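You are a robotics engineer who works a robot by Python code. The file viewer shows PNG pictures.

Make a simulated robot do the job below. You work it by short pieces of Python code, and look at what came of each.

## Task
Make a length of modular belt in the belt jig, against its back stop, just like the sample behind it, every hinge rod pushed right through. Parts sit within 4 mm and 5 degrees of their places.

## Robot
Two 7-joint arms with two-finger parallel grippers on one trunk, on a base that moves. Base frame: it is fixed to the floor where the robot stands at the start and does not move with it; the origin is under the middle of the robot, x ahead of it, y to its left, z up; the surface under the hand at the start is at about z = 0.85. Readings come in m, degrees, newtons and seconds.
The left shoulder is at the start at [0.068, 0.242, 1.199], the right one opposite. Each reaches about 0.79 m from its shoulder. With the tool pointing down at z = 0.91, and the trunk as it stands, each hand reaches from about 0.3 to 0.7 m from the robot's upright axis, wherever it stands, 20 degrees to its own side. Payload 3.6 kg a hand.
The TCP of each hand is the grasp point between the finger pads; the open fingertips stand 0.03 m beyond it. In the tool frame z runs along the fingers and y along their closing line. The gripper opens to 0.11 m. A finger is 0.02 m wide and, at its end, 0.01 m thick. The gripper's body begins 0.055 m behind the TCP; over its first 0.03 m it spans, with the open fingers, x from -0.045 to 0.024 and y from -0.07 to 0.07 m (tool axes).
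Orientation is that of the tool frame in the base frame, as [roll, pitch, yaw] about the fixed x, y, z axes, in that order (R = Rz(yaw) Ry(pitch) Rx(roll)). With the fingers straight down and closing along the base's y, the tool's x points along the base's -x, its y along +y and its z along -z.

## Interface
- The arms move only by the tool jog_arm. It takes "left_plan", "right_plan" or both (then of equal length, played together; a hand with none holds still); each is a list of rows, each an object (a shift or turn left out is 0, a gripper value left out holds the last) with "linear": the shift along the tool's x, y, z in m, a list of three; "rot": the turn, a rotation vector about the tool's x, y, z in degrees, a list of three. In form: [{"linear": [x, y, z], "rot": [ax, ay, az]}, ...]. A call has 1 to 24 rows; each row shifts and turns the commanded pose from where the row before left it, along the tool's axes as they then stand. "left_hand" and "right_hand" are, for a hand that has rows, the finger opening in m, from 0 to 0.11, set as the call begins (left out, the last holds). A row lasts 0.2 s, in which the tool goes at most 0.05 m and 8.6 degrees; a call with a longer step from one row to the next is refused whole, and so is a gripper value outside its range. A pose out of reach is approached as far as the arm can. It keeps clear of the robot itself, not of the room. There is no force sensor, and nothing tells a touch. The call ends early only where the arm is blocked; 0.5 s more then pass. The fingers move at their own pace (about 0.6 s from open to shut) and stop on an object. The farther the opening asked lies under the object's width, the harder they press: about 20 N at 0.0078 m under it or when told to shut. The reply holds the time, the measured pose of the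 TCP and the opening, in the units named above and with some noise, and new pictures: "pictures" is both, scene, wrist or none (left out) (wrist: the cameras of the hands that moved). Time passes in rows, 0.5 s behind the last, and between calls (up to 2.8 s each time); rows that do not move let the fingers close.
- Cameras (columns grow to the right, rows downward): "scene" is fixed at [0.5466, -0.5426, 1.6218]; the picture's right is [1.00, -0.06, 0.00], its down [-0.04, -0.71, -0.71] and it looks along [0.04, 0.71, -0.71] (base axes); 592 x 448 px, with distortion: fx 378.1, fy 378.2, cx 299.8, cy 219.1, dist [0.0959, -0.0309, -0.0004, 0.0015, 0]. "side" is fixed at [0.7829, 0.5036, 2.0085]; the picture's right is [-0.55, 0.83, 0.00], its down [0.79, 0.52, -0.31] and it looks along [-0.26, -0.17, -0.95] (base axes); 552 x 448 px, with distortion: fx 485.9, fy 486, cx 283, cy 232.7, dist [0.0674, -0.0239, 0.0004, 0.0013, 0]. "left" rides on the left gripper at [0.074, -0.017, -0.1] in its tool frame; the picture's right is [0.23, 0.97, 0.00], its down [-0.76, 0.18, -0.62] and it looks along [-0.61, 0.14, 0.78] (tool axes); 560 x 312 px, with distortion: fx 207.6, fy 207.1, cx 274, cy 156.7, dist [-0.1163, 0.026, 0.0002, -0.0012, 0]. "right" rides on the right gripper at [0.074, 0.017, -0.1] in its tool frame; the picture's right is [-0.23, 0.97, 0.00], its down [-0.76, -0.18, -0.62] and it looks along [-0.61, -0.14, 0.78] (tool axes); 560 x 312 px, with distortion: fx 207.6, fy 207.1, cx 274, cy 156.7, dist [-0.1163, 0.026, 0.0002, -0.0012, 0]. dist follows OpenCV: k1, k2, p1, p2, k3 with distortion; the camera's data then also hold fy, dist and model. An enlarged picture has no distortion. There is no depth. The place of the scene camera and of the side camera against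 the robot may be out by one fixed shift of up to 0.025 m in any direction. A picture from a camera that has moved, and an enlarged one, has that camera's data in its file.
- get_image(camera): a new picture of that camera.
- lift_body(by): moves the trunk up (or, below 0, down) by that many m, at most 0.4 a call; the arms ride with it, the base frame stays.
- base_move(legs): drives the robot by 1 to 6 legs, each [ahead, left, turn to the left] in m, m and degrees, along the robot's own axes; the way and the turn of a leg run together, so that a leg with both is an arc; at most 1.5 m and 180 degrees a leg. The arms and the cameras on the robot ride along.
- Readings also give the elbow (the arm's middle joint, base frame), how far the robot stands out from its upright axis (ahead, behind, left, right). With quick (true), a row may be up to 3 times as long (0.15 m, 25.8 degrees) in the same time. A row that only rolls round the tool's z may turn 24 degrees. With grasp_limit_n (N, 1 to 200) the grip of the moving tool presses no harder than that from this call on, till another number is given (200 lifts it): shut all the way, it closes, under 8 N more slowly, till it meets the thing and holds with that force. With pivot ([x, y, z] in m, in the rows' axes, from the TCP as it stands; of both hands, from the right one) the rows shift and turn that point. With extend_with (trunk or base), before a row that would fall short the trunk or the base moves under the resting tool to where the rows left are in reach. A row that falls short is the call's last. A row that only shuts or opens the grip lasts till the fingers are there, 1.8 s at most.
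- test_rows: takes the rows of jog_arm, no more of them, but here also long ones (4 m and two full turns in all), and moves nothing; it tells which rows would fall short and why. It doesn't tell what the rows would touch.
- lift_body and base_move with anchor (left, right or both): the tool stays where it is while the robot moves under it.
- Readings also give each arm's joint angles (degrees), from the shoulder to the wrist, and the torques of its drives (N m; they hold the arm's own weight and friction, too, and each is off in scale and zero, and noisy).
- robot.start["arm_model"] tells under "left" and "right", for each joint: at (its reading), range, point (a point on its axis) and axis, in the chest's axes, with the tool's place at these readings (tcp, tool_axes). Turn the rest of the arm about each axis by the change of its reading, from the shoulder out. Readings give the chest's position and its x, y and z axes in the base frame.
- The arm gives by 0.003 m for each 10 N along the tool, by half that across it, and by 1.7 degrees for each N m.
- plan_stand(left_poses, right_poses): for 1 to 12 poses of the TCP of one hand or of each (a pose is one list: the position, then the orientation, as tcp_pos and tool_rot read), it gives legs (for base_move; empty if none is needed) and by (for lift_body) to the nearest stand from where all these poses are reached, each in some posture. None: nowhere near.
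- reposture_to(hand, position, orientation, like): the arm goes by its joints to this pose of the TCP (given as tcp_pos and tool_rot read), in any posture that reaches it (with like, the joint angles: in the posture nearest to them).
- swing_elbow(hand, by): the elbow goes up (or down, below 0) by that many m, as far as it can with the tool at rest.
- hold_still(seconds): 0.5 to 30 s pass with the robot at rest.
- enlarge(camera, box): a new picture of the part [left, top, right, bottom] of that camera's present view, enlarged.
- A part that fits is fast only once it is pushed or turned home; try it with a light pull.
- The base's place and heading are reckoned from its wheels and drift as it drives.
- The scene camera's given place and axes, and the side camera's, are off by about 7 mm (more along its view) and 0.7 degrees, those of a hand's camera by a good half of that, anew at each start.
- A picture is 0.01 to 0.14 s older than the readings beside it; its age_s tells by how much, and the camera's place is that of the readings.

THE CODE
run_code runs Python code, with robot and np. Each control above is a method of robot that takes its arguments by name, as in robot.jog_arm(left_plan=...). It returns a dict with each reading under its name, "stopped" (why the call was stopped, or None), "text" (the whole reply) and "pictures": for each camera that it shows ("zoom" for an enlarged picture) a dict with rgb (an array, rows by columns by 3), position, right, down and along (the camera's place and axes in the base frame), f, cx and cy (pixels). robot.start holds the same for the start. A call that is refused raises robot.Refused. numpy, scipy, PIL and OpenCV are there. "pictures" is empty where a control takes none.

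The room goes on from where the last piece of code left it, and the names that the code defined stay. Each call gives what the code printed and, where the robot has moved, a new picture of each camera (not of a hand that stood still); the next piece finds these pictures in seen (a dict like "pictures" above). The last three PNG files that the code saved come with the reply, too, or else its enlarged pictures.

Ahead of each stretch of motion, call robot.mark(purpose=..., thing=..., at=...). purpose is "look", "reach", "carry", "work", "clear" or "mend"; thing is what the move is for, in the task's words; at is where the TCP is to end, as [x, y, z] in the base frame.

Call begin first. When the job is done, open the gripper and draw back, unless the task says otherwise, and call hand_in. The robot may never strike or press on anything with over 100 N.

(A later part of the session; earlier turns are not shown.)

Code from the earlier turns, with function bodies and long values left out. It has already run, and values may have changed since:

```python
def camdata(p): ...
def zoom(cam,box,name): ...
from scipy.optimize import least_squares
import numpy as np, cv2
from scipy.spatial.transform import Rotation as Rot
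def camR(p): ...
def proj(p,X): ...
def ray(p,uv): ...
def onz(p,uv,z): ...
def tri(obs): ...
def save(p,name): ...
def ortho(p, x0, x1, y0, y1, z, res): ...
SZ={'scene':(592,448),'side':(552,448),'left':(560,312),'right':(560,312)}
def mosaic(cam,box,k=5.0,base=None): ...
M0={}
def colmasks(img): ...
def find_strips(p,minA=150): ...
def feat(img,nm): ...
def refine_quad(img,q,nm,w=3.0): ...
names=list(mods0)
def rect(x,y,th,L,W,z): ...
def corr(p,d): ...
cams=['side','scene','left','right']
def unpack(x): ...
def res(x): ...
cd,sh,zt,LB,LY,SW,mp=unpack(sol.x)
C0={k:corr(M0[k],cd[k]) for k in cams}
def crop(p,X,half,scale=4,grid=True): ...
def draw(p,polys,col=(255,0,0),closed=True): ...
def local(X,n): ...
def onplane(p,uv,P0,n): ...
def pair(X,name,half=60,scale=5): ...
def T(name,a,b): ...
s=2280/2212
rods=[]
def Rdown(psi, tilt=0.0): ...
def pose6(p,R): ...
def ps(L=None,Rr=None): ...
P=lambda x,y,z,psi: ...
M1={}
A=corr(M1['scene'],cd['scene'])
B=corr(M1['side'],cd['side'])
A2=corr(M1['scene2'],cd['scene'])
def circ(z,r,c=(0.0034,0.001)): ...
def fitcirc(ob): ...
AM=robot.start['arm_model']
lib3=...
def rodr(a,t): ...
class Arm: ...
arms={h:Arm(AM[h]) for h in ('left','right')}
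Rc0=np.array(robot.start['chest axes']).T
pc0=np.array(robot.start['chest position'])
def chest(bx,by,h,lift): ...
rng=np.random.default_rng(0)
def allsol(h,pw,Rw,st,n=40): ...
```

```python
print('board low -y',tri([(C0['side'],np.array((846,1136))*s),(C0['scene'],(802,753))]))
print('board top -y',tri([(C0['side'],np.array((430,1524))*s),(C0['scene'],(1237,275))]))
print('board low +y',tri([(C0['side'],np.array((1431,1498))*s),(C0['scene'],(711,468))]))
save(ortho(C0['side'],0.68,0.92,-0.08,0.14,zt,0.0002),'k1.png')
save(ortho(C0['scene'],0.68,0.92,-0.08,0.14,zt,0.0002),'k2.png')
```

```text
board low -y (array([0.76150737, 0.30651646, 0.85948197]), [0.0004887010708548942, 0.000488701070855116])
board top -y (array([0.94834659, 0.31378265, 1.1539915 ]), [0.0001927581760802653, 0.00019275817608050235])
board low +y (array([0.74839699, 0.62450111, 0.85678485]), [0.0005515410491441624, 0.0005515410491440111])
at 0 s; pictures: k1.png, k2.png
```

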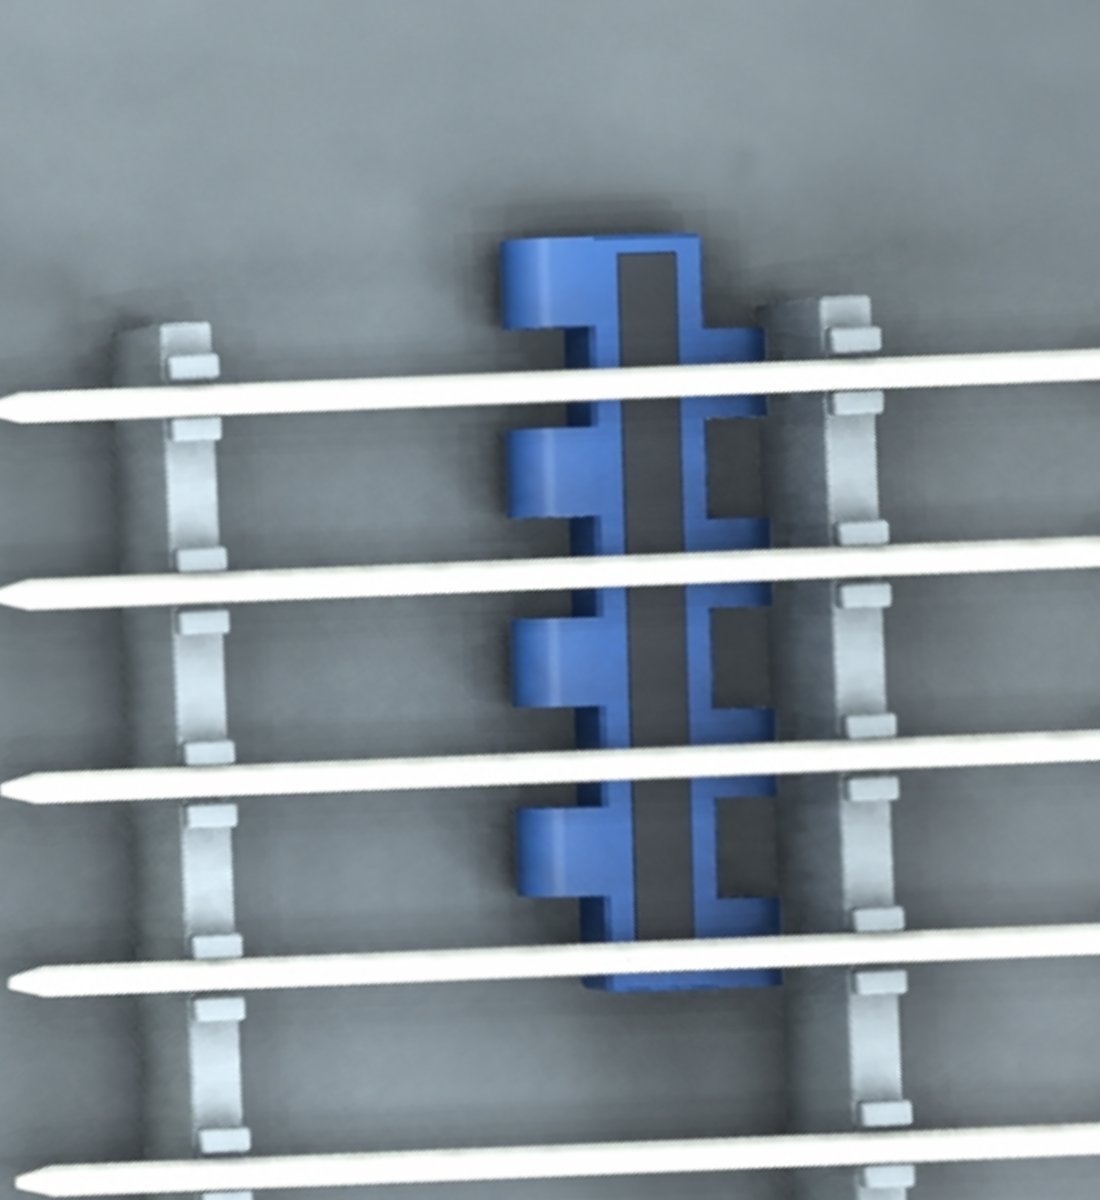

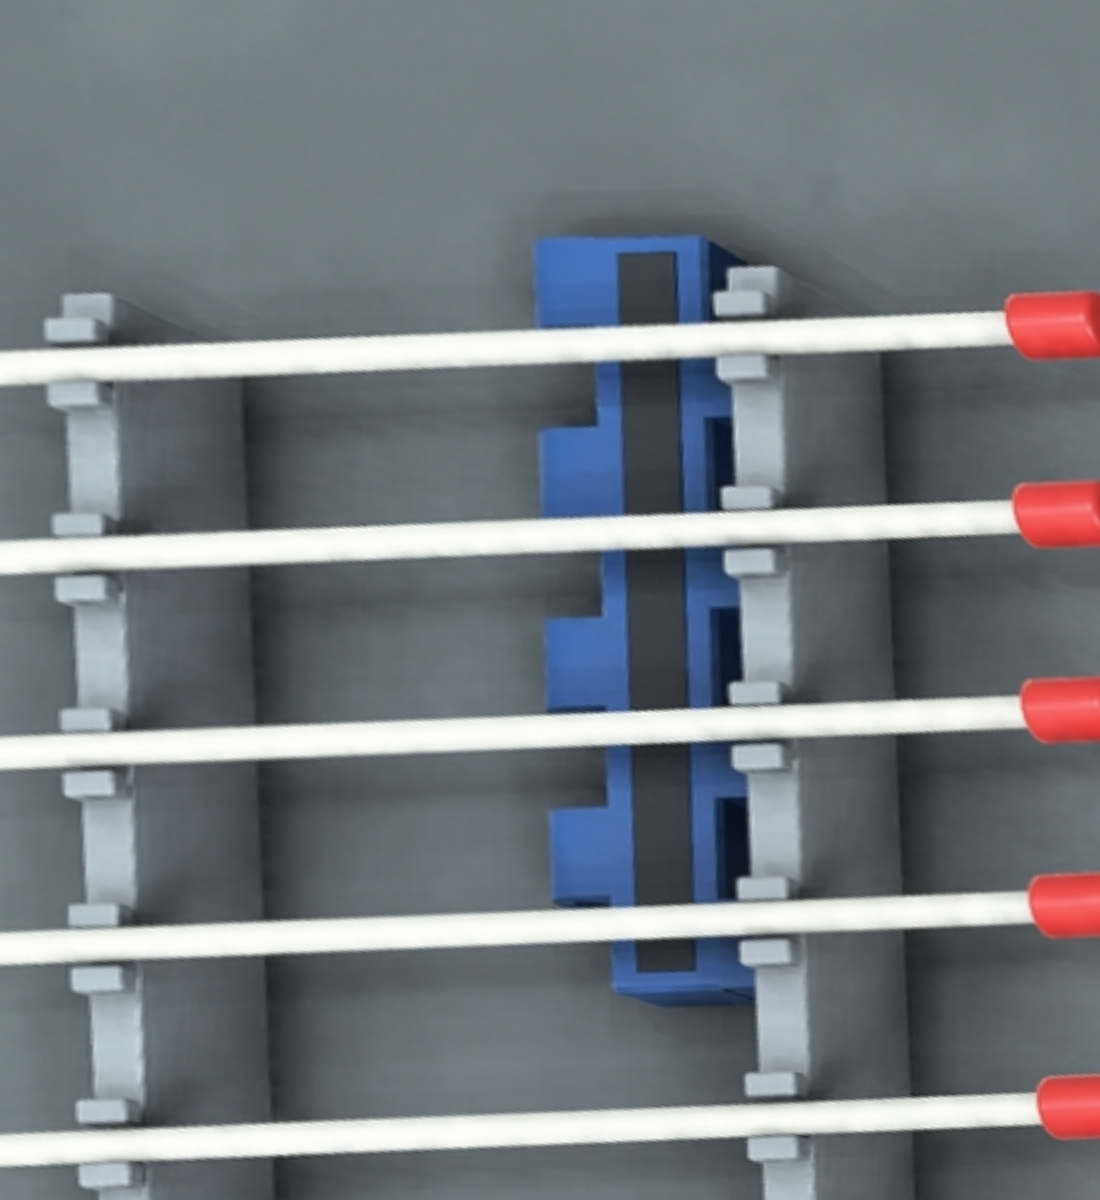

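```python
mp['B7']=np.array([0.7977,0.0088,np.radians(1.6)])
def Tof(r,h):
    T=np.eye(4); T[:3,:3]=Rot.from_euler('xyz',r[h+'_tool_rot'],degrees=True).as_matrix(); T[:3,3]=r[h+'_tcp_pos']; return T
def app(T,X): return np.atleast_2d(X)@T[:3,:3].T+T[:3,3]
def fingers(w):
    out=[]
    for sg in (1,-1):
        a,b=sg*w/2,sg*(w/2+0.01)
        out.append(np.array([[0.01,a,0.03],[-0.01,a,0.03],[-0.01,b,0.03],[0.01,b,0.03]]))
        for x in (0.01,-0.01):
            for y in (a,b): out.append(np.array([[x,y,0.03],[x,y,0.0]]))
    return out
def enl(cam,X,half=None,k=6):
    base=corr(robot.start['pictures'][cam],cd[cam]); uv=proj(base,X)[0]; W,H=SZ[cam]; tw,th=W/k,H/k
    l=int(np.clip(uv[0]-tw/2,0,W-tw)); t=int(np.clip(uv[1]-th/2,0,H-th))
    z=robot.enlarge(camera=cam,box=[l,t,int(l+tw),int(t+th)])['pictures']['zoom']; return corr(z,cd[cam])
F0={}
for h in ('right','left'):
    T0=Tof(robot.start,h); ims=[]
    for cam in ('scene','side'):
        row=[]
        for sg in (-1,1):
            X=app(T0,[0,sg*0.06,0.02])[0]; z=enl(cam,X); c=crop(z,X,75,4); F0[h,cam,sg]=c
            row.append(draw(c,[app(T0,f) for f in fingers(0.11)])['rgb'])
        ims.append(np.hstack(row))
    save(np.vstack(ims),f'f_{h}.png')
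```

```text
at 0 s; pictures: f_right.png, f_left.png
```

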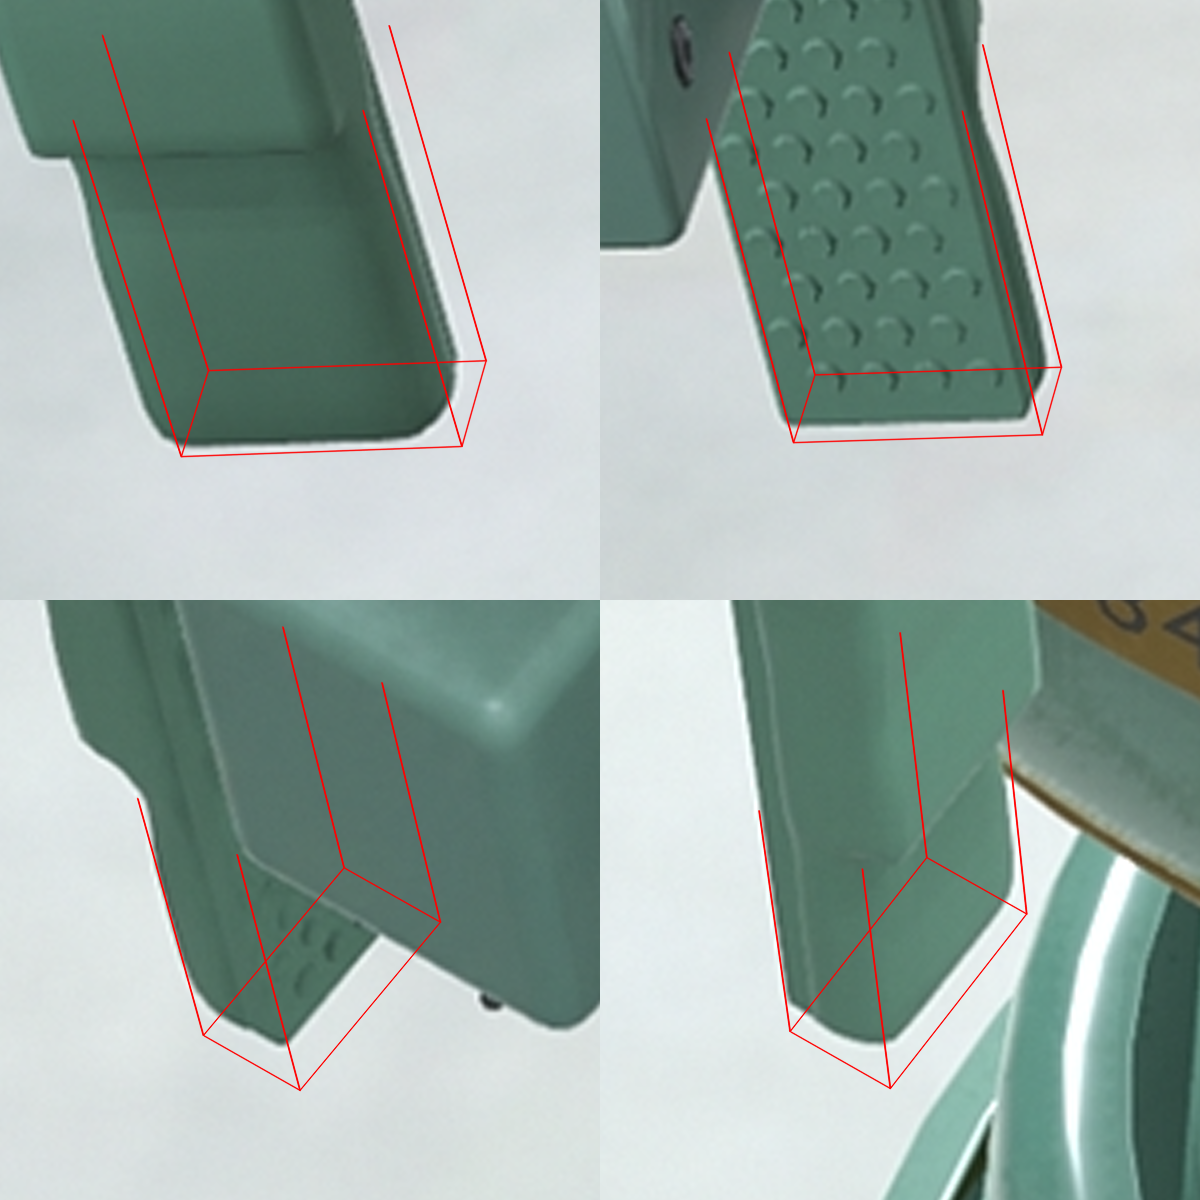

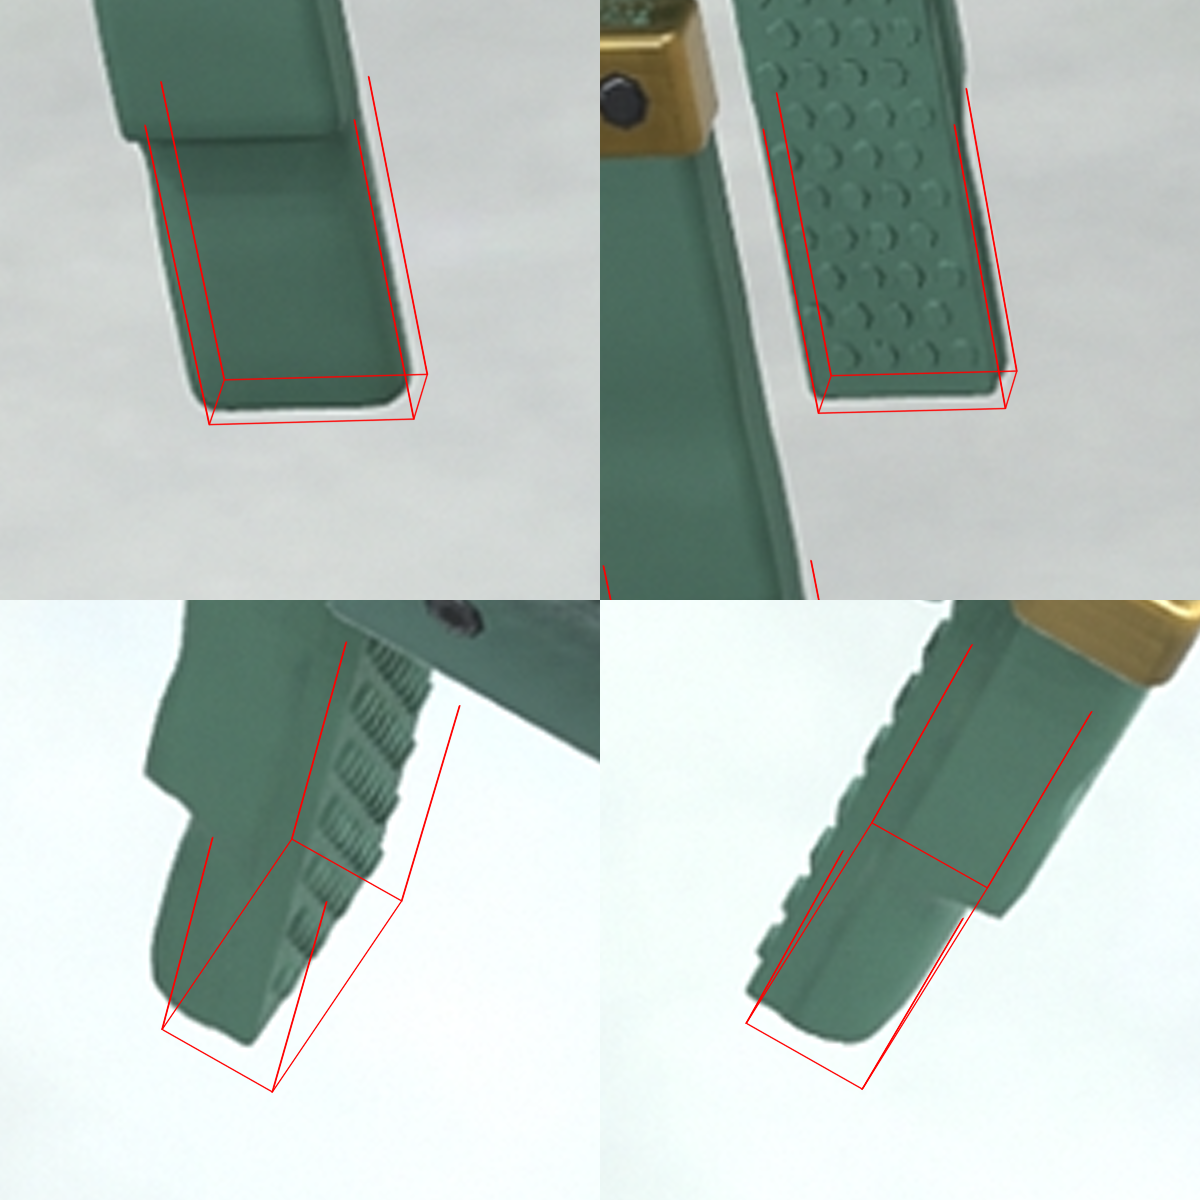

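```python
def crop_uv(p,uv,half,scale):
    x0,y0=int(round(uv[0]-half)),int(round(uv[1]-half))
    M=np.array([[scale,0,-x0*scale],[0,scale,-y0*scale]],float)
    img=cv2.warpAffine(np.asarray(p['rgb']).astype(np.uint8),M,(2*half*scale,2*half*scale),flags=cv2.INTER_CUBIC)
    q=dict(p); q.update(rgb=img,f=p['f']*scale,cx=(p['cx']-x0)*scale,cy=(p['cy']-y0)*scale); return q
for h,pts in (('right',[(300,640),(970,505)]),('left',[(895,505),(1530,625)])):
    for sg,uv in zip((-1,1),pts): F0[h,'hand',sg]=crop_uv(C0[h],uv,75,4)
save(np.vstack([np.hstack([F0[h,'hand',sg]['rgb'] for sg in (-1,1)]) for h in ('right','left')]),'k1.png')
```

```text
at 0 s; pictures: k1.png
```

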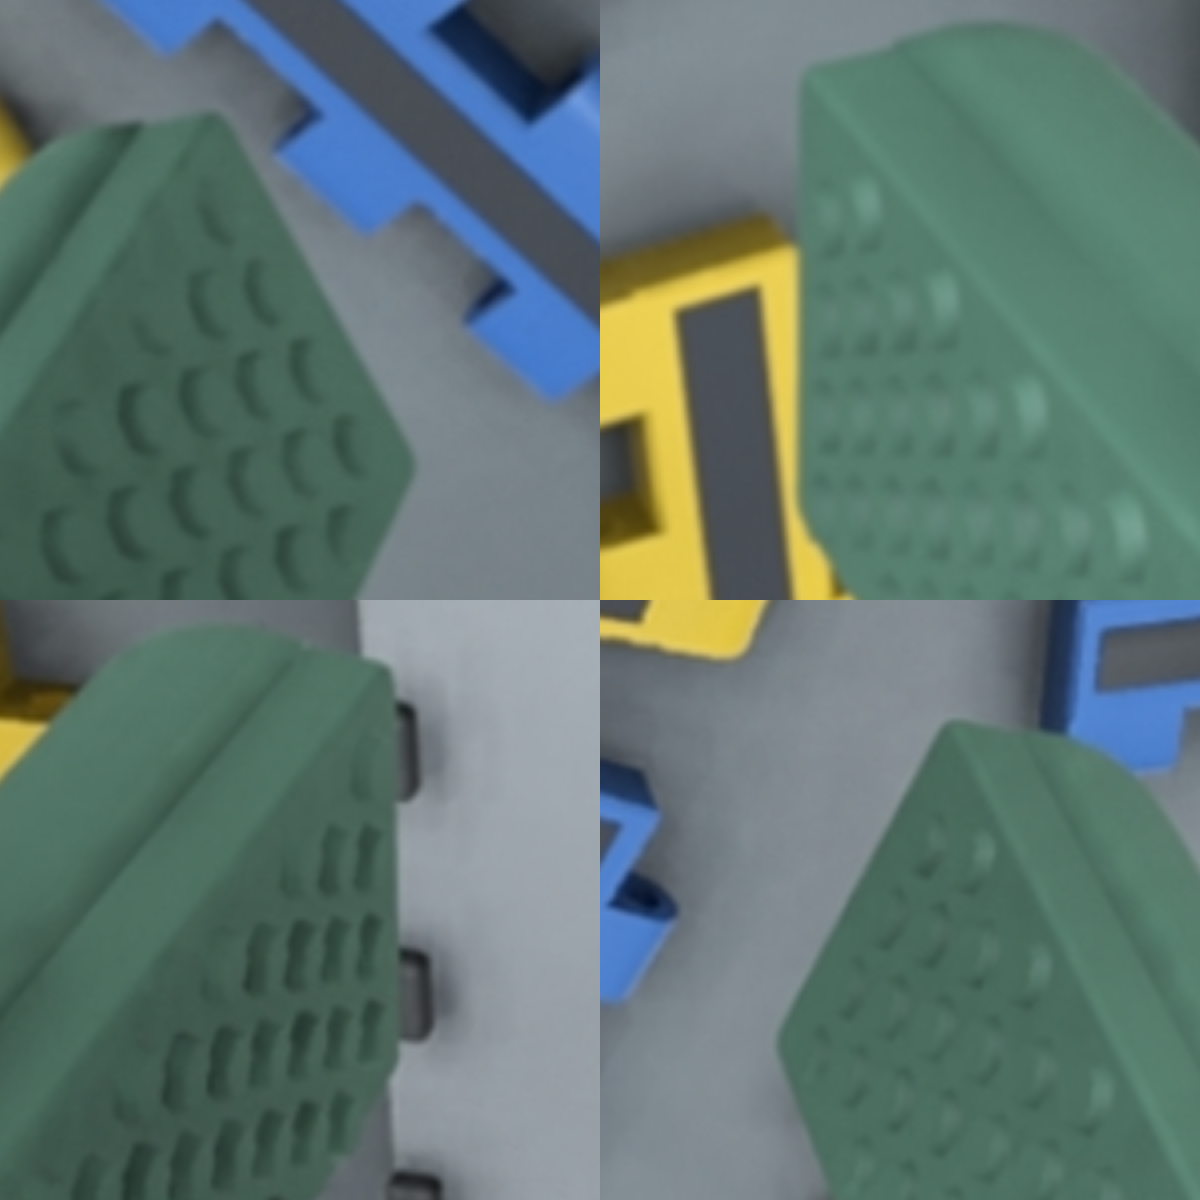

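```python
pts={('right',1,1):[('scene',(186,425)),('hand',(202,69))],
('right',1,-1):[('scene',(428,420)),('side',(190,402)),('hand',(200,510))],
('right',-1,-1):[('side',(284,447)),('hand',(417,466))],
('right',-1,1):[('hand',(220,110))],
('left',1,1):[('scene',(213,399)),('hand',(349,117))],
('left',1,-1):[('scene',(397,395)),('side',(146,392)),('hand',(176,443))],
('left',-1,-1):[('side',(249,447)),('hand',(399,468))],
('left',-1,1):[('hand',(392,66))]}
for (h,sg,sx),o in pts.items():
    if len(o)<2: continue
    X,e=tri([(F0[h,c,sg],uv) for c,uv in o]); T0=Tof(robot.start,h)
    print(h,sg,sx,np.round(app(np.linalg.inv(T0),X)[0]*1000,1),np.round(np.array(e)*1000,2))
for h in ('right','left'):
    T0=Tof(robot.start,h); Ti=np.linalg.inv(T0)
    print(h,'cam given in tool',np.round(app(Ti,M0[h]['position'])[0]*1000,1),'cam fitted',np.round(app(Ti,C0[h]['position'])[0]*1000,1))
    print(np.round(camR(M0[h])@T0[:3,:3],4)); print(np.round(camR(C0[h])@T0[:3,:3],4))
r=robot.get_image(camera='right'); print(r['text'],r.keys(),camdata(r['pictures']['right']))
```

```text
right 1 1 [10.1 54.7 28.1] [0.02 0.02]
right 1 -1 [-9.1 54.5 28. ] [0.34 0.33 0.14]
right -1 -1 [ -8.5 -57.3  27.6] [0.06 0.06]
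left 1 1 [10.  54.  28.1] [0.03 0.03]
left 1 -1 [-9.4 53.8 27.8] [0.38 0.4  0.1 ]
left -1 -1 [ -9.  -58.   27.5] [0.06 0.06]
right cam given in tool [  74.    18.  -100.2] cam fitted [ 67.1  17.  -98.5]
[[-0.2302  0.9731 -0.0023]
 [-0.7612 -0.1816 -0.6226]
 [-0.6063 -0.1416  0.7825]]
[[-0.2313  0.9729 -0.002 ]
 [-0.7584 -0.1816 -0.6259]
 [-0.6093 -0.1433  0.7799]]
left cam given in tool [  71.3  -18.3 -100.3] cam fitted [  77.9  -17.3 -102.9]
[[ 2.263e-01  9.740e-01  9.000e-04]
 [-7.616e-01  1.775e-01 -6.232e-01]
 [-6.072e-01  1.404e-01  7.820e-01]]
[[ 2.293e-01  9.734e-01 -1.000e-04]
 [-7.609e-01  1.792e-01 -6.236e-01]
 [-6.070e-01  1.430e-01  7.817e-01]]
taken dict_keys(['stopped', 'text', 'taken', 'pictures']) {'position': array([0.268 , 0.0794, 1.3017]), 'right': array([2.268e-01, 9.740e-01, 2.000e-04]), 'down': array([ 0.7629, -0.1779,  0.6216]), 'along': array([ 0.6054, -0.1408, -0.7833]), 'f': 207.6, 'cx': 274.0, 'cy': 156.7, 'fy': 207.1, 'dist': array([-0.1163,  0.026 ,  0.0002, -0.0012,  0.    ]), 'model': 'radial', 'age_s': 0.037}
at 0 s; pictures: none, as the robot has not moved
```

```python
import re
T0=Tof(robot.start,'right')
def tr(h,T0,p,psi=0):
    d=T0[:3,:3].T@(np.array(p)-T0[:3,3]); rv=Rot.from_matrix(T0[:3,:3].T@Rdown(psi)).as_rotvec(degrees=True)
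    return robot.test_rows(**{h+'_plan':[{'linear':d.tolist(),'rot':rv.tolist()}]})['text']
for z in (0.89,1.1):
  for x in (0.62,0.64,0.66,0.68,0.70,0.72,0.74,0.76,0.78,0.82):
    t=tr('right',T0,[x,-0.242,z],-60); print(z,x,t[:260])
```

```text
0.89 0.62 every row is in reach
0.89 0.64 every row is in reach
0.89 0.66 every row is in reach
0.89 0.68 right hand would fall short: row 1 (row 1: the arm is stretched; short by 0.027 m and 3.0 degrees; the last pose is in reach with the trunk moved by -0.15 m; with extend_with the robot looks for a place from which the rows are in reach)
0.89 0.7 right hand would fall short: row 1 (row 1: the arm is stretched; short by 0.055 m and 6.0 degrees; the last pose is in reach with the trunk moved by -0.2 m; with extend_with the robot looks for a place from which the rows are in reach)
0.89 0.72 right hand would fall short: row 1 (row 1: the arm is stretched; short by 0.082 m and 8.0 degrees; the last pose is in reach with the trunk moved by -0.15 m; with extend_with the robot looks for a place from which the rows are in reach)
0.89 0.74 right hand would fall short: row 1 (row 1: the arm is stretched; short by 0.109 m and 11.0 degrees; the last pose is in reach with the trunk moved by -0.2 m; with extend_with the robot looks for a place from which the rows are in reach)
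0.89 0.76 right hand would fall short: row 1 (row 1: the arm is stretched; short by 0.135 m and 13.0 degrees; the last pose is in reach with the trunk moved by -0.25 m; with extend_with the robot looks for a place from which the rows are in reach)
0.89 0.78 right hand would fall short: row 1 (row 1: the arm is stretched; short by 0.161 m and 16.0 degrees; no clear posture reaches the last pose from here; it does with the base 0.1 m ahead and 0.0 to the left and the trunk moved by -0.15; with extend_with the robot
0.89 0.82 right hand would fall short: row 1 (row 1: the arm is stretched; short by 0.212 m and 20.0 degrees; no clear posture reaches the last pose from here; it does with the base 0.1 m ahead and 0.0 to the left and the trunk moved by -0.3; with extend_with the robot 
1.1 0.62 every row is in reach
1.1 0.64 every row is in reach
1.1 0.66 every row is in reach
1.1 0.68 right hand would fall short: row 1 (row 1: the arm is stretched; short by 0.022 m and 3.0 degrees; no clear posture reaches the last pose from here; it does with the base 0.1 m ahead and 0.0 to the left; it does with the tool turned by [15.0, -26.0, 0.0] degre
1.1 0.7 right hand would fall short: row 1 (row 1: the arm is stretched; short by 0.051 m and 6.0 degrees; no clear posture reaches the last pose from here; it does with the base 0.1 m ahead and 0.0 to the left; it does with the tool turned by [15.0, -26.0, 0.0] degre
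1.1 0.72 right hand would fall short: row 1 (row 1: the arm is stretched; short by 0.079 m and 9.0 degrees; no clear posture reaches the last pose from here; it does with the base 0.1 m ahead and 0.0 to the left; with extend_with the robot looks for a place from which 
1.1 0.74 right hand would fall short: row 1 (row 1: the arm is stretched; short by 0.105 m and 12.0 degrees; no clear posture reaches the last pose from here; it does with the base 0.2 m ahead and 0.0 to the left; with extend_with the robot looks for a place from which
1.1 0.76 right hand would fall short: row 1 (row 1: the arm is stretched; short by 0.132 m and 15.0 degrees; no clear posture reaches the last pose from here; it does with the base 0.2 m ahead and 0.0 to the left; with extend_with the robot looks for a place from which
1.1 0.78 right hand would fall short: row 1 (row 1: the arm is stretched; short by 0.157 m and 17.0 degrees; no clear posture reaches the last pose from here; it does with the base 0.2 m ahead and 0.0 to the left; with extend_with the robot looks for a place from which
1.1 0.82 right hand would fall short: row 1 (row 1: the arm is stretched; short by 0.207 m and 21.0 degrees; no clear posture reaches the last pose from here; it does with the base 0.2 m ahead and 0.0 to the left; with extend_with the robot looks for a place from which
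at 0 s; pictures: scene, side
```

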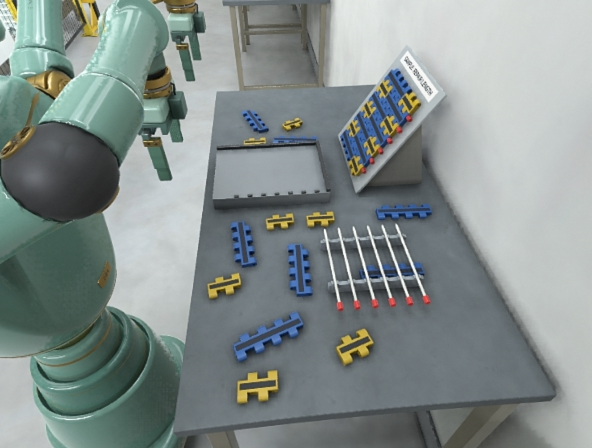

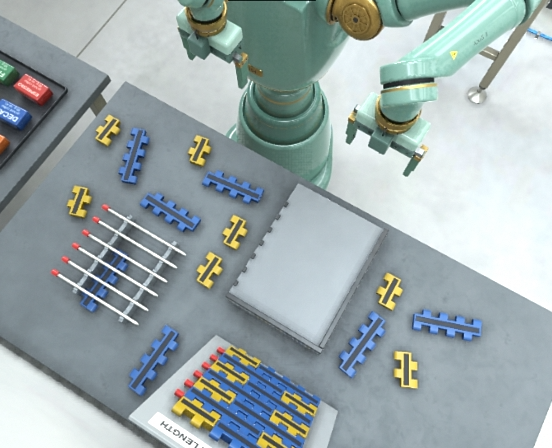

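```python
SH=np.array([0.0005,0.0017,-0.002])
for k in cd: cd[k]=cd[k].copy(); cd[k][:3]+=SH
C0={k:corr(M0[k],cd[k]) for k in cams}
for n in mp: mp[n]=mp[n]+[SH[0],SH[1],0]
zt+=SH[2]; rods=[(H+SH,Tp+SH) for H,Tp in rods]
PITCH=0.0381; SLOT=PITCH/2; TH=0.013; ZTAB=zt-0.0135
JO=np.array([0.6576,0.5162,0.8915])+SH; JA=2.26
def jig(u,v,w=0.0):
    a=np.radians(JA); ex=np.array([np.cos(a),np.sin(a),0]); ey=np.array([-np.sin(a),np.cos(a),0]); return JO-u*ex-v*ey+[0,0,w]
GX=0.0233
def grasp_of(x,y,th,ztop):
    ml=np.array([np.cos(th),np.sin(th),0]); mw=np.array([-np.sin(th),np.cos(th),0])
    return np.array([x,y,ztop-0.0135+0.0015+0.03])+mw*GX-ml*SLOT/2, np.degrees(th)+90
def slotc(row,kind):
    odd=row%2==1
    v=(0.0762 if odd else 0.1524) if kind=='B' else (0.1905 if odd else 0.0381)
    return jig(0.02555+(row-1)*PITCH,v+0.0009,0.0135)
def gp(n,flip=0): x,y,th=mp[n]; return grasp_of(x,y,th+np.pi*flip,zt)
def pl(row,kind): c=slotc(row,kind); return grasp_of(c[0],c[1],np.radians(90+JA),c[2])
def rodpick(i): return rods[i-1][0]+[0,-0.01,0.024],JA-90
def rodins(k,end): return jig(0.02555+PITCH*(k-0.5),0.248+(0 if end else 0.235),0.0065+0.024),JA-90
qfam={'right':np.radians([80,40,-90,90,-120,95,0]),'left':np.radians([80,40,90,90,120,-95,0])}
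def ev(h,pp,st,nm=''):
    pw,psi=pp; pc,Rc=chest(*st); a=arms[h]; p=Rc.T@(np.array(pw)-pc); R=Rc.T@Rdown(psi); best=None
    for q7 in (-120,0,120):
        q=qfam[h].copy(); q[6]=np.radians(q7); q,e,Pj=a.ik(p,R,q,it=100)
        for _ in range(4): q,e,Pj=a.ik(p,R,q,cent=0.2)
        sc=e*1e4-a.margin(q).min()+ (100 if np.sign(q[5])!=np.sign(qfam[h][5]) else 0)
        if best is None or sc<best[0]: best=(sc,q,e,Pj)
    _,q,e,Pj=best
    print(f'{h[0]} {nm:8s} psi {((psi+270)%360)-270:6.0f} d {np.linalg.norm(Pj[5]-Pj[1]):.3f} e {e*1000:.1f} m {a.margin(q).min():3.0f}',np.round(np.degrees(q)).astype(int),np.round(pc+Rc@Pj[3],2),'r',round(float(np.hypot(pw[0]-st[0],pw[1]-st[1])),2))
st1=(0.125,0.225,38,0); st2=(0.125,0.16,12,0)
for nm,pp in [('B4',gp('B4')),('r1B',pl(1,'B')),('Y2',gp('Y2',1)),('r1Y',pl(1,'Y')),('Y1',gp('Y1',1)),('r2Y',pl(2,'Y')),('B2',gp('B2')),('r2B',pl(2,'B')),('rod6',rodpick(6)),('h1s',rodins(1,0)),('h1e',rodins(1,1)),('B3',gp('B3',1)),('r3B',pl(3,'B')),('Y5',gp('Y5',1)),('r3Y',pl(3,'Y')),('h2s',rodins(2,0)),('h2e',rodins(2,1)),('h3s',rodins(3,0))]: ev('right',pp,st1,nm)
print()
for nm,pp in [('B1',gp('B1')),('r4B',pl(4,'B')),('rod4',rodpick(4)),('h3s',rodins(3,0)),('h3e',rodins(3,1)),('Y3',gp('Y3',1)),('Y4',gp('Y4',1)),('r5Y',pl(5,'Y')),('B7',gp('B7')),('r6B',pl(6,'B')),('r7Y',pl(7,'Y')),('h6s',rodins(6,0)),('h6e',rodins(6,1))]: ev('right',pp,st2,nm)
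for nm,pp in [('Y7',gp('Y7',1)),('r4Y',pl(4,'Y')),('B5',gp('B5')),('r5B',pl(5,'B')),('Y6',gp('Y6',1)),('r6Y',pl(6,'Y')),('B6',gp('B6')),('r7B',pl(7,'B')),('B1',gp('B1')),('Y3',gp('Y3',1))]: ev('left',pp,st2,nm)
B=corr(M1['side'],cd['side']); print('foot',onz(B,[(1030,282)],0.0))
```

```text
r B4       psi    -90 d 0.593 e 0.0 m  30 [  84   40  -90   32 -115   91  -87] [0.63 0.09 1.14] r 0.77
r r1B      psi   -178 d 0.466 e 0.0 m  45 [  95   29 -102   90 -119   91   70] [0.63 0.15 1.18] r 0.53
r Y2       psi    -89 d 0.370 e 0.0 m  29 [  70   73  -83  115 -133   91  -36] [ 0.59 -0.09  1.15] r 0.53
r r1Y      psi   -178 d 0.389 e 0.0 m  33 [  87   51  -93  111 -130   98   67] [0.63 0.03 1.16] r 0.5
r Y1       psi    -85 d 0.275 e 0.0 m   7 [  65   75  -85  137 -144   94  -21] [ 0.58 -0.1   1.14] r 0.42
r r2Y      psi   -178 d 0.473 e 0.0 m  45 [  95   22 -102   88 -119   91   75] [0.62 0.19 1.18] r 0.51
r B2       psi   -179 d 0.267 e 0.0 m   5 [  64  107  -95  139 -133   69   57] [ 0.47 -0.2   1.23] r 0.47
r r2B      psi   -178 d 0.386 e 0.0 m  32 [  88   43  -95  112 -131   99   75] [0.64 0.07 1.16] r 0.47
r rod6     psi    -88 d 0.558 e 0.0 m  54 [  80   81  -91   56 -107   87 -106] [ 0.57 -0.12  1.17] r 0.79
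r h1s      psi    -88 d 0.323 e 0.0 m  17 [  62  103  -78  127 -120   79  -51] [ 0.49 -0.19  1.23] r 0.54
r h1e      psi    -88 d 0.367 e 0.0 m  28 [  83   60  -89  116 -133  100  -28] [ 0.62 -0.02  1.15] r 0.5
r B3       psi    -67 d 0.327 e 0.0 m  18 [  47  128 -104  126 -103   32  -87] [ 0.4  -0.2   1.33] r 0.55
r r3B      psi   -178 d 0.421 e 0.0 m  41 [  95   27 -103  103 -123   92   85] [0.63 0.16 1.18] r 0.46
r Y5       psi    -69 d 0.472 e 0.0 m  38 [  61  109  -95   88  -91   61 -116] [ 0.46 -0.2   1.24] r 0.7
r r3Y      psi   -178 d 0.334 e 0.0 m  20 [  79   49  -86  124 -140  108   76] [0.63 0.04 1.13] r 0.43
r h2s      psi    -88 d 0.287 e 0.0 m  10 [  60  107  -80  134 -123   75  -44] [ 0.48 -0.2   1.24] r 0.51
r h2e      psi    -88 d 0.336 e 0.0 m  21 [  82   60  -89  123 -135  101  -21] [ 0.62 -0.02  1.15] r 0.46
r h3s      psi    -88 d 0.252 e 0.0 m   2 [  77  111  -97  142 -130   81  -43] [ 0.45 -0.21  1.22] r 0.47

r B1       psi   -171 d 0.281 e 0.0 m   8 [  80   33 -104  136 -149  103   77] [ 0.53 -0.15  1.11] r 0.29
r r4B      psi   -178 d 0.497 e 0.0 m  17 [  88   -6  -95   80 -131  102   65] [0.52 0.06 1.14] r 0.42
r rod4     psi    -88 d 0.545 e 0.0 m  47 [  91   45 -100   62 -114   90  -90] [ 0.51 -0.21  1.17] r 0.7
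r h3s      psi    -88 d 0.343 e 0.0 m  22 [  86   53  -93  122 -134  100  -41] [ 0.49 -0.25  1.15] r 0.45
r h3e      psi    -88 d 0.460 e 0.0 m  32 [  91    9  -98   92 -127   98  -27] [ 0.55 -0.02  1.16] r 0.44
r Y3       psi    -77 d 0.242 e 17.7 m   0 [  57   66  -83  144 -154  104  -45] [ 0.41 -0.31  1.1 ] r 0.34
r Y4       psi    -88 d 0.347 e 0.0 m  23 [  59  102  -84  121 -119   69  -77] [ 0.28 -0.37  1.22] r 0.56
r r5Y      psi   -178 d 0.445 e 0.0 m  23 [  87    0  -95   96 -134  104   74] [0.53 0.03 1.14] r 0.37
r B7       psi   -268 d 0.573 e 0.0 m  46 [  87   25  -97   48 -116   90   97] [ 0.54 -0.1   1.14] r 0.67
r r6B      psi   -178 d 0.459 e 0.0 m  14 [  87   -9  -96   92 -133  103   79] [0.51 0.07 1.14] r 0.35
r r7Y      psi   -178 d 0.409 e 0.0 m  19 [  87   -4  -98  106 -135  105   88] [0.52 0.05 1.13] r 0.3
r h6s      psi    -88 d 0.242 e 1.9 m   0 [  82   56  -96  144 -144  104  -23] [ 0.48 -0.26  1.14] r 0.34
r h6e      psi    -88 d 0.389 e 0.0 m  29 [  89    6  -99  111 -132  100   -5] [ 0.54 -0.    1.15] r 0.32
l Y7       psi    -62 d 0.564 e 0.0 m  34 [  57   20    1   52   59 -130  -40] [0.35 0.56 1.03] r 0.72
l r4Y      psi   -178 d 0.374 e 0.0 m  29 [  58   46  -57  115  112 -129  -85] [0.28 0.65 1.06] r 0.48
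l B5       psi    -95 d 0.509 e 0.0 m  12 [  48   -1   14   76   53 -152  -58] [0.35 0.46 0.98] r 0.63
l r5B      psi   -178 d 0.335 e 0.0 m  20 [  59   45  -63  124  113 -128  -74] [0.29 0.65 1.06] r 0.43
l Y6       psi    -87 d 0.386 e 0.0 m  32 [  33   52  -30  112  104 -128  -17] [0.2  0.66 1.03] r 0.53
l r6Y      psi   -178 d 0.301 e 0.0 m  13 [  51   55  -56  131  112 -127  -78] [0.23 0.68 1.06] r 0.42
l B6       psi   -158 d 0.448 e 0.0 m  35 [  20   54   -3   95  101 -129 -118] [0.15 0.67 1.02] r 0.64
l r7B      psi   -178 d 0.262 e 0.0 m   4 [  55   53  -64  140  111 -127  -66] [0.25 0.67 1.07] r 0.37
l B1       psi   -171 d 0.419 e 26.5 m   0 [  10  -23  -52  103   60 -164  -62] [0.2  0.28 0.92] r 0.29
l Y3       psi    -77 d 0.502 e 54.5 m   0 [  67  -23  -93   79   97 -113   54] [0.4  0.31 1.06] r 0.34
foot [[-8.35969496e-01  5.44789461e-01  2.22044605e-16]]
at 0 s; pictures: none, as the robot has not moved
```

```python
LOG=[]
def keep(r,tag=''):
    global last
    last={k:v for k,v in r.items() if k!='pictures'}; LOG.append((tag,last)); return r
robot.mark(purpose='reach',thing='blue belt module at the far side of the table',at=[0.852,0.198,0.881])
r=keep(robot.base_move(legs=[[0.120,0.224,0],[0,0,30]]),'base1')
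print(r['text'])
```

```text
time: 3.8
left_tcp_pos: [0.1997, 0.7623, 1.2119]
left_tool_rot: [-180.0, 0.1, -149.9]
left_width: 0.1098
left_joint angles: [20.7, 129.4, -1.6, 112.4, 163.9, -105.6, 49.7]
left_joint torques: [5.6, 8.45, 4.07, -3.69, 0.04, -0.11, 0.01]
left_elbow: [-0.0786, 0.6697, 1.3984]
right_tcp_pos: [0.3878, 0.4502, 1.2012]
right_tool_rot: [-179.9, -0.1, -149.8]
right_width: 0.11
right_joint angles: [128.3, 2.5, -85.2, 94.0, -96.7, 114.3, -124.0]
right_joint torques: [18.21, 2.95, 7.09, -4.33, 0.12, -0.18, -0.04]
right_elbow: [0.5257, 0.2012, 1.3599]
trunk travel left (down, up): [-0.315, 0.448]
robot x, y, heading: [0.1221, 0.2223, 30.5]
stands out: [0.416, 0.299, 0.558, 0.3]
chest position: [0.1642, 0.2516, 1.2022]
chest axes: [[0.8575, 0.4966, -0.1347], [-0.5012, 0.8653, -0.0004], [0.1163, 0.0678, 0.9909]]
at 4 s; pictures: scene, right, left, side
```

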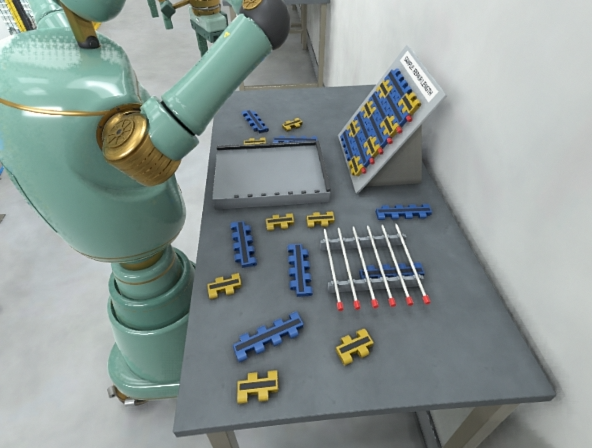

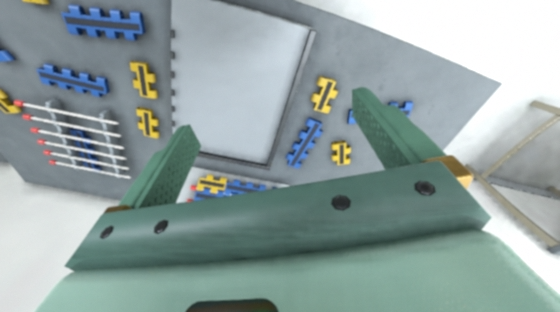

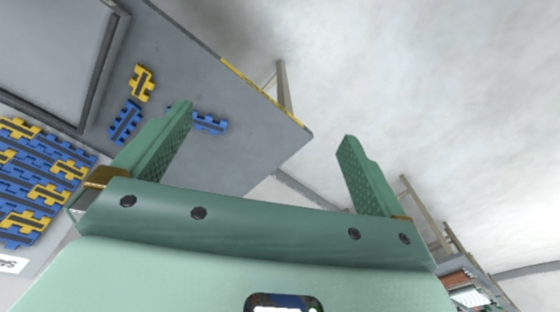

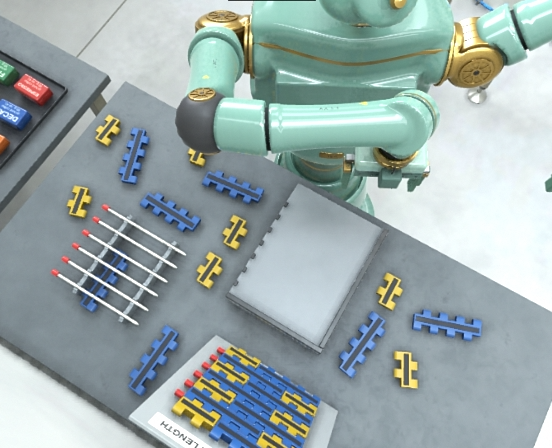

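```python
lib4=r'''
from scipy.optimize import least_squares
def mk(R,p):
    T=np.eye(4); T[:3,:3]=R; T[:3,3]=p; return T
def d6(x): return mk(Rot.from_rotvec(x[3:6]).as_matrix(),x[:3])
def v6(T): return np.r_[T[:3,3],Rot.from_matrix(T[:3,:3]).as_rotvec()]
def s6(T):
    v=v6(T); return '[%.2f %.2f %.2f]mm [%.2f %.2f %.2f]deg'%(*(v[:3]*1000),*np.degrees(v[3:]))
inv=np.linalg.inv
def camT(p): return mk(camR(p).T,np.asarray(p['position'],float))
def withT(p,T):
    q=dict(p); q['position']=T[:3,3].copy(); q['right'],q['down'],q['along']=T[:3,0].copy(),T[:3,1].copy(),T[:3,2].copy(); return q
def modT(x,y,th,z): return mk(Rot.from_euler('z',th).as_matrix(),[x,y,z])
SL={'B':0.1441,'Y':0.0679}; SWD=0.0119
def strip_segs(kind):
    L,W=SL[kind]/2,SWD/2
    return [(np.array([-L,W,0]),np.array([L,W,0]),np.array([0,1.,0])),(np.array([-L,-W,0]),np.array([L,-W,0]),np.array([0,-1.,0])),
            (np.array([L,-W,0]),np.array([L,W,0]),np.array([1.,0,0])),(np.array([-L,-W,0]),np.array([-L,W,0]),np.array([-1.,0,0]))]
def samp(img,uv):
    m=uv.astype(np.float32); return cv2.remap(img,m[...,0],m[...,1],cv2.INTER_LINEAR,borderMode=cv2.BORDER_CONSTANT).astype(np.float32)
def track_strip(p,T,kind,w):
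    img=np.asarray(p['rgb']); out=[]; pc=np.asarray(p['position']); al=np.asarray(p['along'])
    dep=(T[:3,3]-pc)@al
    if dep<0.03: return out
    for si,(a,b,n) in enumerate(strip_segs(kind)):
        L=np.linalg.norm(b-a); N=int(L/0.002) if si<2 else 14
        ts=np.linspace(0.0015/L,1-0.0015/L,N); P=a+ts[:,None]*(b-a)
        u0=proj(p,app(T,[(a+b)/2,(a+b)/2+n*0.001])); 
        tng=proj(p,app(T,[(a+b)/2+(b-a)/L*0.001]))[0]-u0[0]; tng/=np.linalg.norm(tng); dn=u0[1]-u0[0]
        ppm=abs(dn[0]*tng[1]-dn[1]*tng[0])
        if not np.isfinite(ppm) or ppm<0.3: continue
        ck=max(0.0012,min(0.0025,0.003/ppm)); step=min(0.0002,0.0004/ppm); s=np.arange(-w-ck,w+ck+1e-9,step); kk=int(round(ck/step))
        G=app(T,(P[:,None,:]+s[None,:,None]*n).reshape(-1,3))
        if ((G-pc)@al).min()<0.02: continue
        uv=proj(p,G).reshape(N,len(s),2); V=samp(img,uv)
        lum=V.mean(2); mx=V.max(2); sat=(mx-V.min(2))/np.maximum(mx,1)
        if kind=='B': F=V[...,2]; col=(V[...,2]-V[...,0]>45)&(V[...,2]-V[...,1]>22)
        else: F=0.5*(V[...,0]+V[...,1]); col=(V[...,0]-V[...,2]>40)&(V[...,1]-V[...,2]>35)&(V[...,0]>=V[...,1]-8)&(F>110)
        gray=(sat<0.36)&(lum<135)&(lum>15)&(V[...,1]-0.5*(V[...,0]+V[...,2])<10)
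        for i in range(N):
            j=np.arange(kk,len(s)-kk); ok=gray[i,j-kk]&col[i,j+kk]
            if not ok.any(): continue
            g=np.gradient(F[i]); gs=np.convolve(g,np.ones(5)/5,'same'); jj=j[ok][np.argmax(gs[j][ok])]
            lo,hi=max(jj-kk,0),min(jj+kk,len(s)-1); Fi,Fo=F[i,lo],F[i,hi]
            if Fo-Fi<30: continue
            gg=np.clip(g[lo:hi+1],0,None); gg=np.clip(gg-0.25*gg.max(),0,None)
            sc=(gg*s[lo:hi+1]).sum()/gg.sum()
            if abs(sc)>w: continue
            out.append((si,proj(p,app(T,P[i]+sc*n))[0]))
    return out
def seg_res(p,T,kind,pts):
    if not pts: return np.zeros(0)
    sg=strip_segs(kind); Ls=[]
    for a,b,n in sg:
        u=proj(p,app(T,[a,b,(a+b)/2+n*0.002])); l=np.cross([*u[0],1],[*u[1],1]); l=l/np.hypot(l[0],l[1]); Ls.append(l*np.sign(l@[*u[2],1]))
    Ls=np.array(Ls); si=np.array([x[0] for x in pts]); U=np.array([[*x[1],1] for x in pts])
    return (Ls[si]*U).sum(1)
def loc_cam(p,Tc,objs,ws=(0.006,0.002,0.001),prior=(0.005,1.0),verbose=True):
    # objs: name -> (kind,T); returns the camera pose in the world
    T=Tc.copy()
    for w in ws:
        q=withT(p,T); ob={n:track_strip(q,To,k,w) for n,(k,To) in objs.items()}; ob={n:o for n,o in ob.items() if len(o)>=12}
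        def f(x):
            Tn=Tc@d6(x); q=withT(p,Tn)
            return np.concatenate([seg_res(q,objs[n][1],objs[n][0],o)/1.0 for n,o in ob.items()]+[x[:3]/prior[0],x[3:]/np.radians(prior[1])])
        s=least_squares(f,v6(inv(Tc)@T),loss='soft_l1',f_scale=0.7,x_scale=0.001); T=Tc@d6(s.x)
    q=withT(p,T)
    if verbose: print('  loc:',{n:(len(o),round(float(np.sqrt(np.median(seg_res(q,objs[n][1],objs[n][0],o)**2))),2)) for n,o in ob.items()})
    return T
def loc_mod(views,T0,kind,free=(0,1,5),ws=(0.005,0.002,0.001),prior=(0.01,5.0),verbose=True):
    T=T0.copy(); free=list(free); sig=np.r_[[prior[0]]*3,[np.radians(prior[1])]*3][free]
    def ex(y):
        x=np.zeros(6); x[free]=y; return T0@d6(x)
    y=np.zeros(len(free))
    for w in ws:
        ob=[track_strip(p,T,kind,w) for p in views]
        f=lambda y: np.concatenate([seg_res(p,ex(y),kind,o) for p,o in zip(views,ob)]+[y/sig])
        s=least_squares(f,y,loss='soft_l1',f_scale=0.7,x_scale=0.001); y=s.x; T=ex(y)
    cnt=[np.bincount([x[0] for x in o],minlength=4).tolist() if o else [0]*4 for o in ob]
    if verbose: print('  mod:',cnt,[round(float(np.sqrt(np.median(seg_res(p,T,kind,o)**2))),2) if o else None for p,o in zip(views,ob)],'shift',s6(inv(T0)@T))
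    return T
'''
open('lib4.py','w').write(lib4); exec(lib4)
MOUNT={}
for h,pos in (('right',[0.0664,0.0184,-0.0964]),('left',[0.0775,-0.0152,-0.1007])):
    MOUNT[h]=mk(Tof(robot.start,h)[:3,:3].T@camR(C0[h]).T,pos)
OBJ={n:(n[0],modT(*mp[n],zt)) for n in mp}
OBJ['B7']=('B',loc_mod([C0['side'],C0['scene']],OBJ['B7'][1],'B'))
for n in names: OBJ[n]=(n[0],loc_mod([C0['side'],C0['scene']],OBJ[n][1],n[0],ws=(0.001,)))
V={}
V['r1']=mosaic('right',[0,0,430,200],4.0); V['l1']=mosaic('left',[0,0,280,180],4.0)
for h,k in (('right','r1'),('left','l1')):
    Tr=Tof(last,h); Tc=loc_cam(V[k],Tr@MOUNT[h],OBJ); Tt=Tc@inv(MOUNT[h])
    print(h,'true-read',np.round((Tt[:3,3]-Tr[:3,3])*1000,2),np.round(Rot.from_matrix(Tt[:3,:3]@Tr[:3,:3].T).as_rotvec(degrees=True),2),'given mount',s6(inv(Tr)@camT(V[k])))
```

```text
mod: [[60, 59, 14, 0], [58, 57, 14, 14]] [0.16, 0.12] shift [-0.03 0.01 0.00]mm [0.00 0.00 -0.07]deg
  mod: [[72, 72, 14, 14], [72, 72, 14, 14]] [0.16, 0.15] shift [-0.00 -0.01 0.00]mm [0.00 0.00 -0.01]deg
  mod: [[72, 72, 14, 14], [72, 72, 14, 14]] [0.16, 0.15] shift [-0.01 0.01 0.00]mm [0.00 0.00 -0.01]deg
  mod: [[72, 72, 14, 14], [72, 72, 14, 14]] [0.17, 0.16] shift [0.01 0.02 0.00]mm [0.00 0.00 0.01]deg
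  mod: [[72, 72, 14, 14], [72, 72, 14, 14]] [0.17, 0.07] shift [0.00 0.00 0.00]mm [0.00 0.00 0.00]deg
  mod: [[72, 72, 14, 14], [65, 72, 14, 14]] [0.14, 0.1] shift [0.00 0.01 0.00]mm [0.00 0.00 -0.02]deg
  mod: [[72, 72, 14, 14], [72, 72, 14, 14]] [0.16, 0.08] shift [-0.02 -0.02 0.00]mm [0.00 0.00 -0.01]deg
  mod: [[33, 33, 14, 14], [33, 33, 14, 14]] [0.05, 0.06] shift [-0.00 0.00 0.00]mm [0.00 0.00 -0.01]deg
  mod: [[33, 33, 14, 14], [33, 33, 14, 14]] [0.04, 0.07] shift [-0.01 -0.00 0.00]mm [0.00 0.00 -0.05]deg
  mod: [[33, 33, 14, 14], [33, 33, 14, 14]] [0.1, 0.08] shift [0.00 -0.01 0.00]mm [0.00 0.00 -0.00]deg
  mod: [[33, 33, 14, 14], [33, 33, 14, 14]] [0.09, 0.11] shift [-0.01 0.00 0.00]mm [0.00 0.00 -0.01]deg
  mod: [[33, 33, 14, 14], [33, 33, 14, 14]] [0.08, 0.08] shift [0.01 0.03 0.00]mm [0.00 0.00 0.06]deg
  mod: [[33, 33, 14, 14], [33, 33, 14, 14]] [0.07, 0.07] shift [-0.02 -0.02 0.00]mm [0.00 0.00 -0.04]deg
  mod: [[33, 33, 14, 14], [33, 33, 14, 14]] [0.06, 0.05] shift [0.00 0.01 0.00]mm [0.00 0.00 -0.06]deg
  loc: {'B1': (105, 1.94), 'B2': (142, 0.61)}
right true-read [-0.  0.  0.] [ 0.  0. -0.] given mount [72.89 18.42 -102.51]mm [-27.48 -34.66 98.79]deg
  loc: {'B5': (14, 1.99), 'Y6': (64, 1.54)}
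left true-read [ 0.  0. -0.] [ 0. -0.  0.] given mount [71.59 -18.73 -101.83]mm [-32.50 -25.69 73.75]deg
at 4 s; pictures: 171_zoom.png, 172_zoom.png, 173_zoom.png
```

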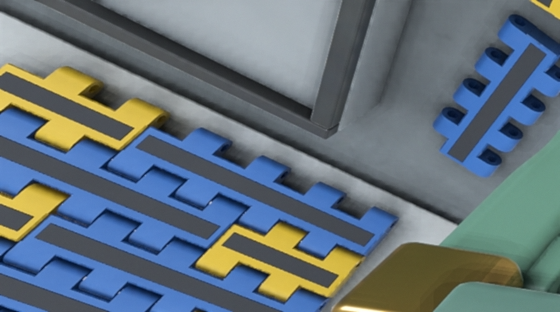

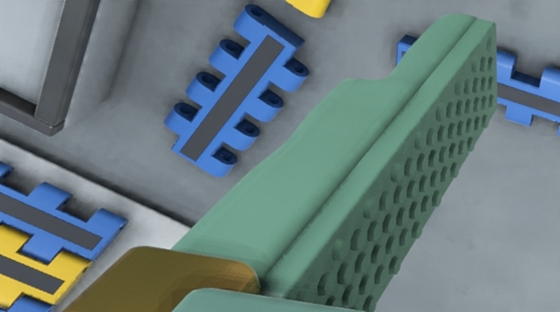

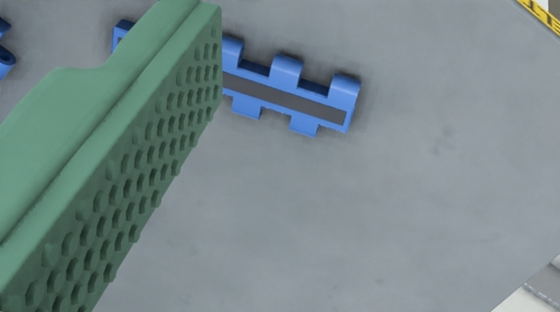

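```python
lib5=r'''
class _S: pass
def least_squares(f,x0,loss=None,f_scale=1.0,x_scale=None,it=12):
    x=np.array(x0,float)
    for k in range(it):
        r=np.asarray(f(x)); J=np.array([(np.asarray(f(x+1e-6*e))-r)/1e-6 for e in np.eye(len(x))]).T
        w=1/(1+(r/(f_scale*max(1,4/(k+1))))**2)**0.5 if loss else np.ones(len(r))
        dx=-np.linalg.solve((J.T*w)@J+1e-9*np.eye(len(x)),(J.T*w)@r); x=x+dx
        if np.abs(dx).max()<2e-6 and k>3: break
    s=_S(); s.x=x; s.fun=np.asarray(f(x)); s.jac=J; return s
'''
open('lib5.py','w').write(lib5); exec(lib5)
REG=[]
for h,k in (('right','r1'),('left','l1')):
    Tr=Tof(last,h); Tc=loc_cam(V[k],Tr@MOUNT[h],OBJ,ws=(0.008,0.004,0.002,0.001)); Tt=Tc@inv(MOUNT[h]); REG.append((h,1,Tr,Tc))
    print(h,'true-read',np.round((Tt[:3,3]-Tr[:3,3])*1000,2),np.round(Rot.from_matrix(Tt[:3,:3]@Tr[:3,:3].T).as_rotvec(degrees=True),2))
    V[k+'c']=withT(V[k],Tc)
save(draw(V['r1c'],[app(T,rect(0,0,0,SL[k],SWD,0)) for k,T in OBJ.values() if (T[:3,3]-V['r1c']['position'])@V['r1c']['along']>0.1]),'k1.png')
zoom('left',[210,50,320,140],'k2')
```

```text
loc: {'B1': (172, 0.06), 'B2': (172, 0.16), 'B5': (172, 0.13), 'B6': (44, 0.09), 'Y1': (94, 0.25), 'Y2': (94, 0.28), 'Y5': (31, 0.17), 'Y6': (94, 0.18), 'Y7': (94, 0.29), 'B7': (117, 0.18)}
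right true-read [-3.18  1.12  0.27] [-0.03  0.01  0.37]
  loc: {'B5': (172, 0.03), 'B6': (99, 0.04), 'Y6': (94, 0.12)}
left true-read [-4.04 -1.97  0.54] [ 0.13 -0.07  0.42]
at 4 s; pictures: k1.png, k2.png
```

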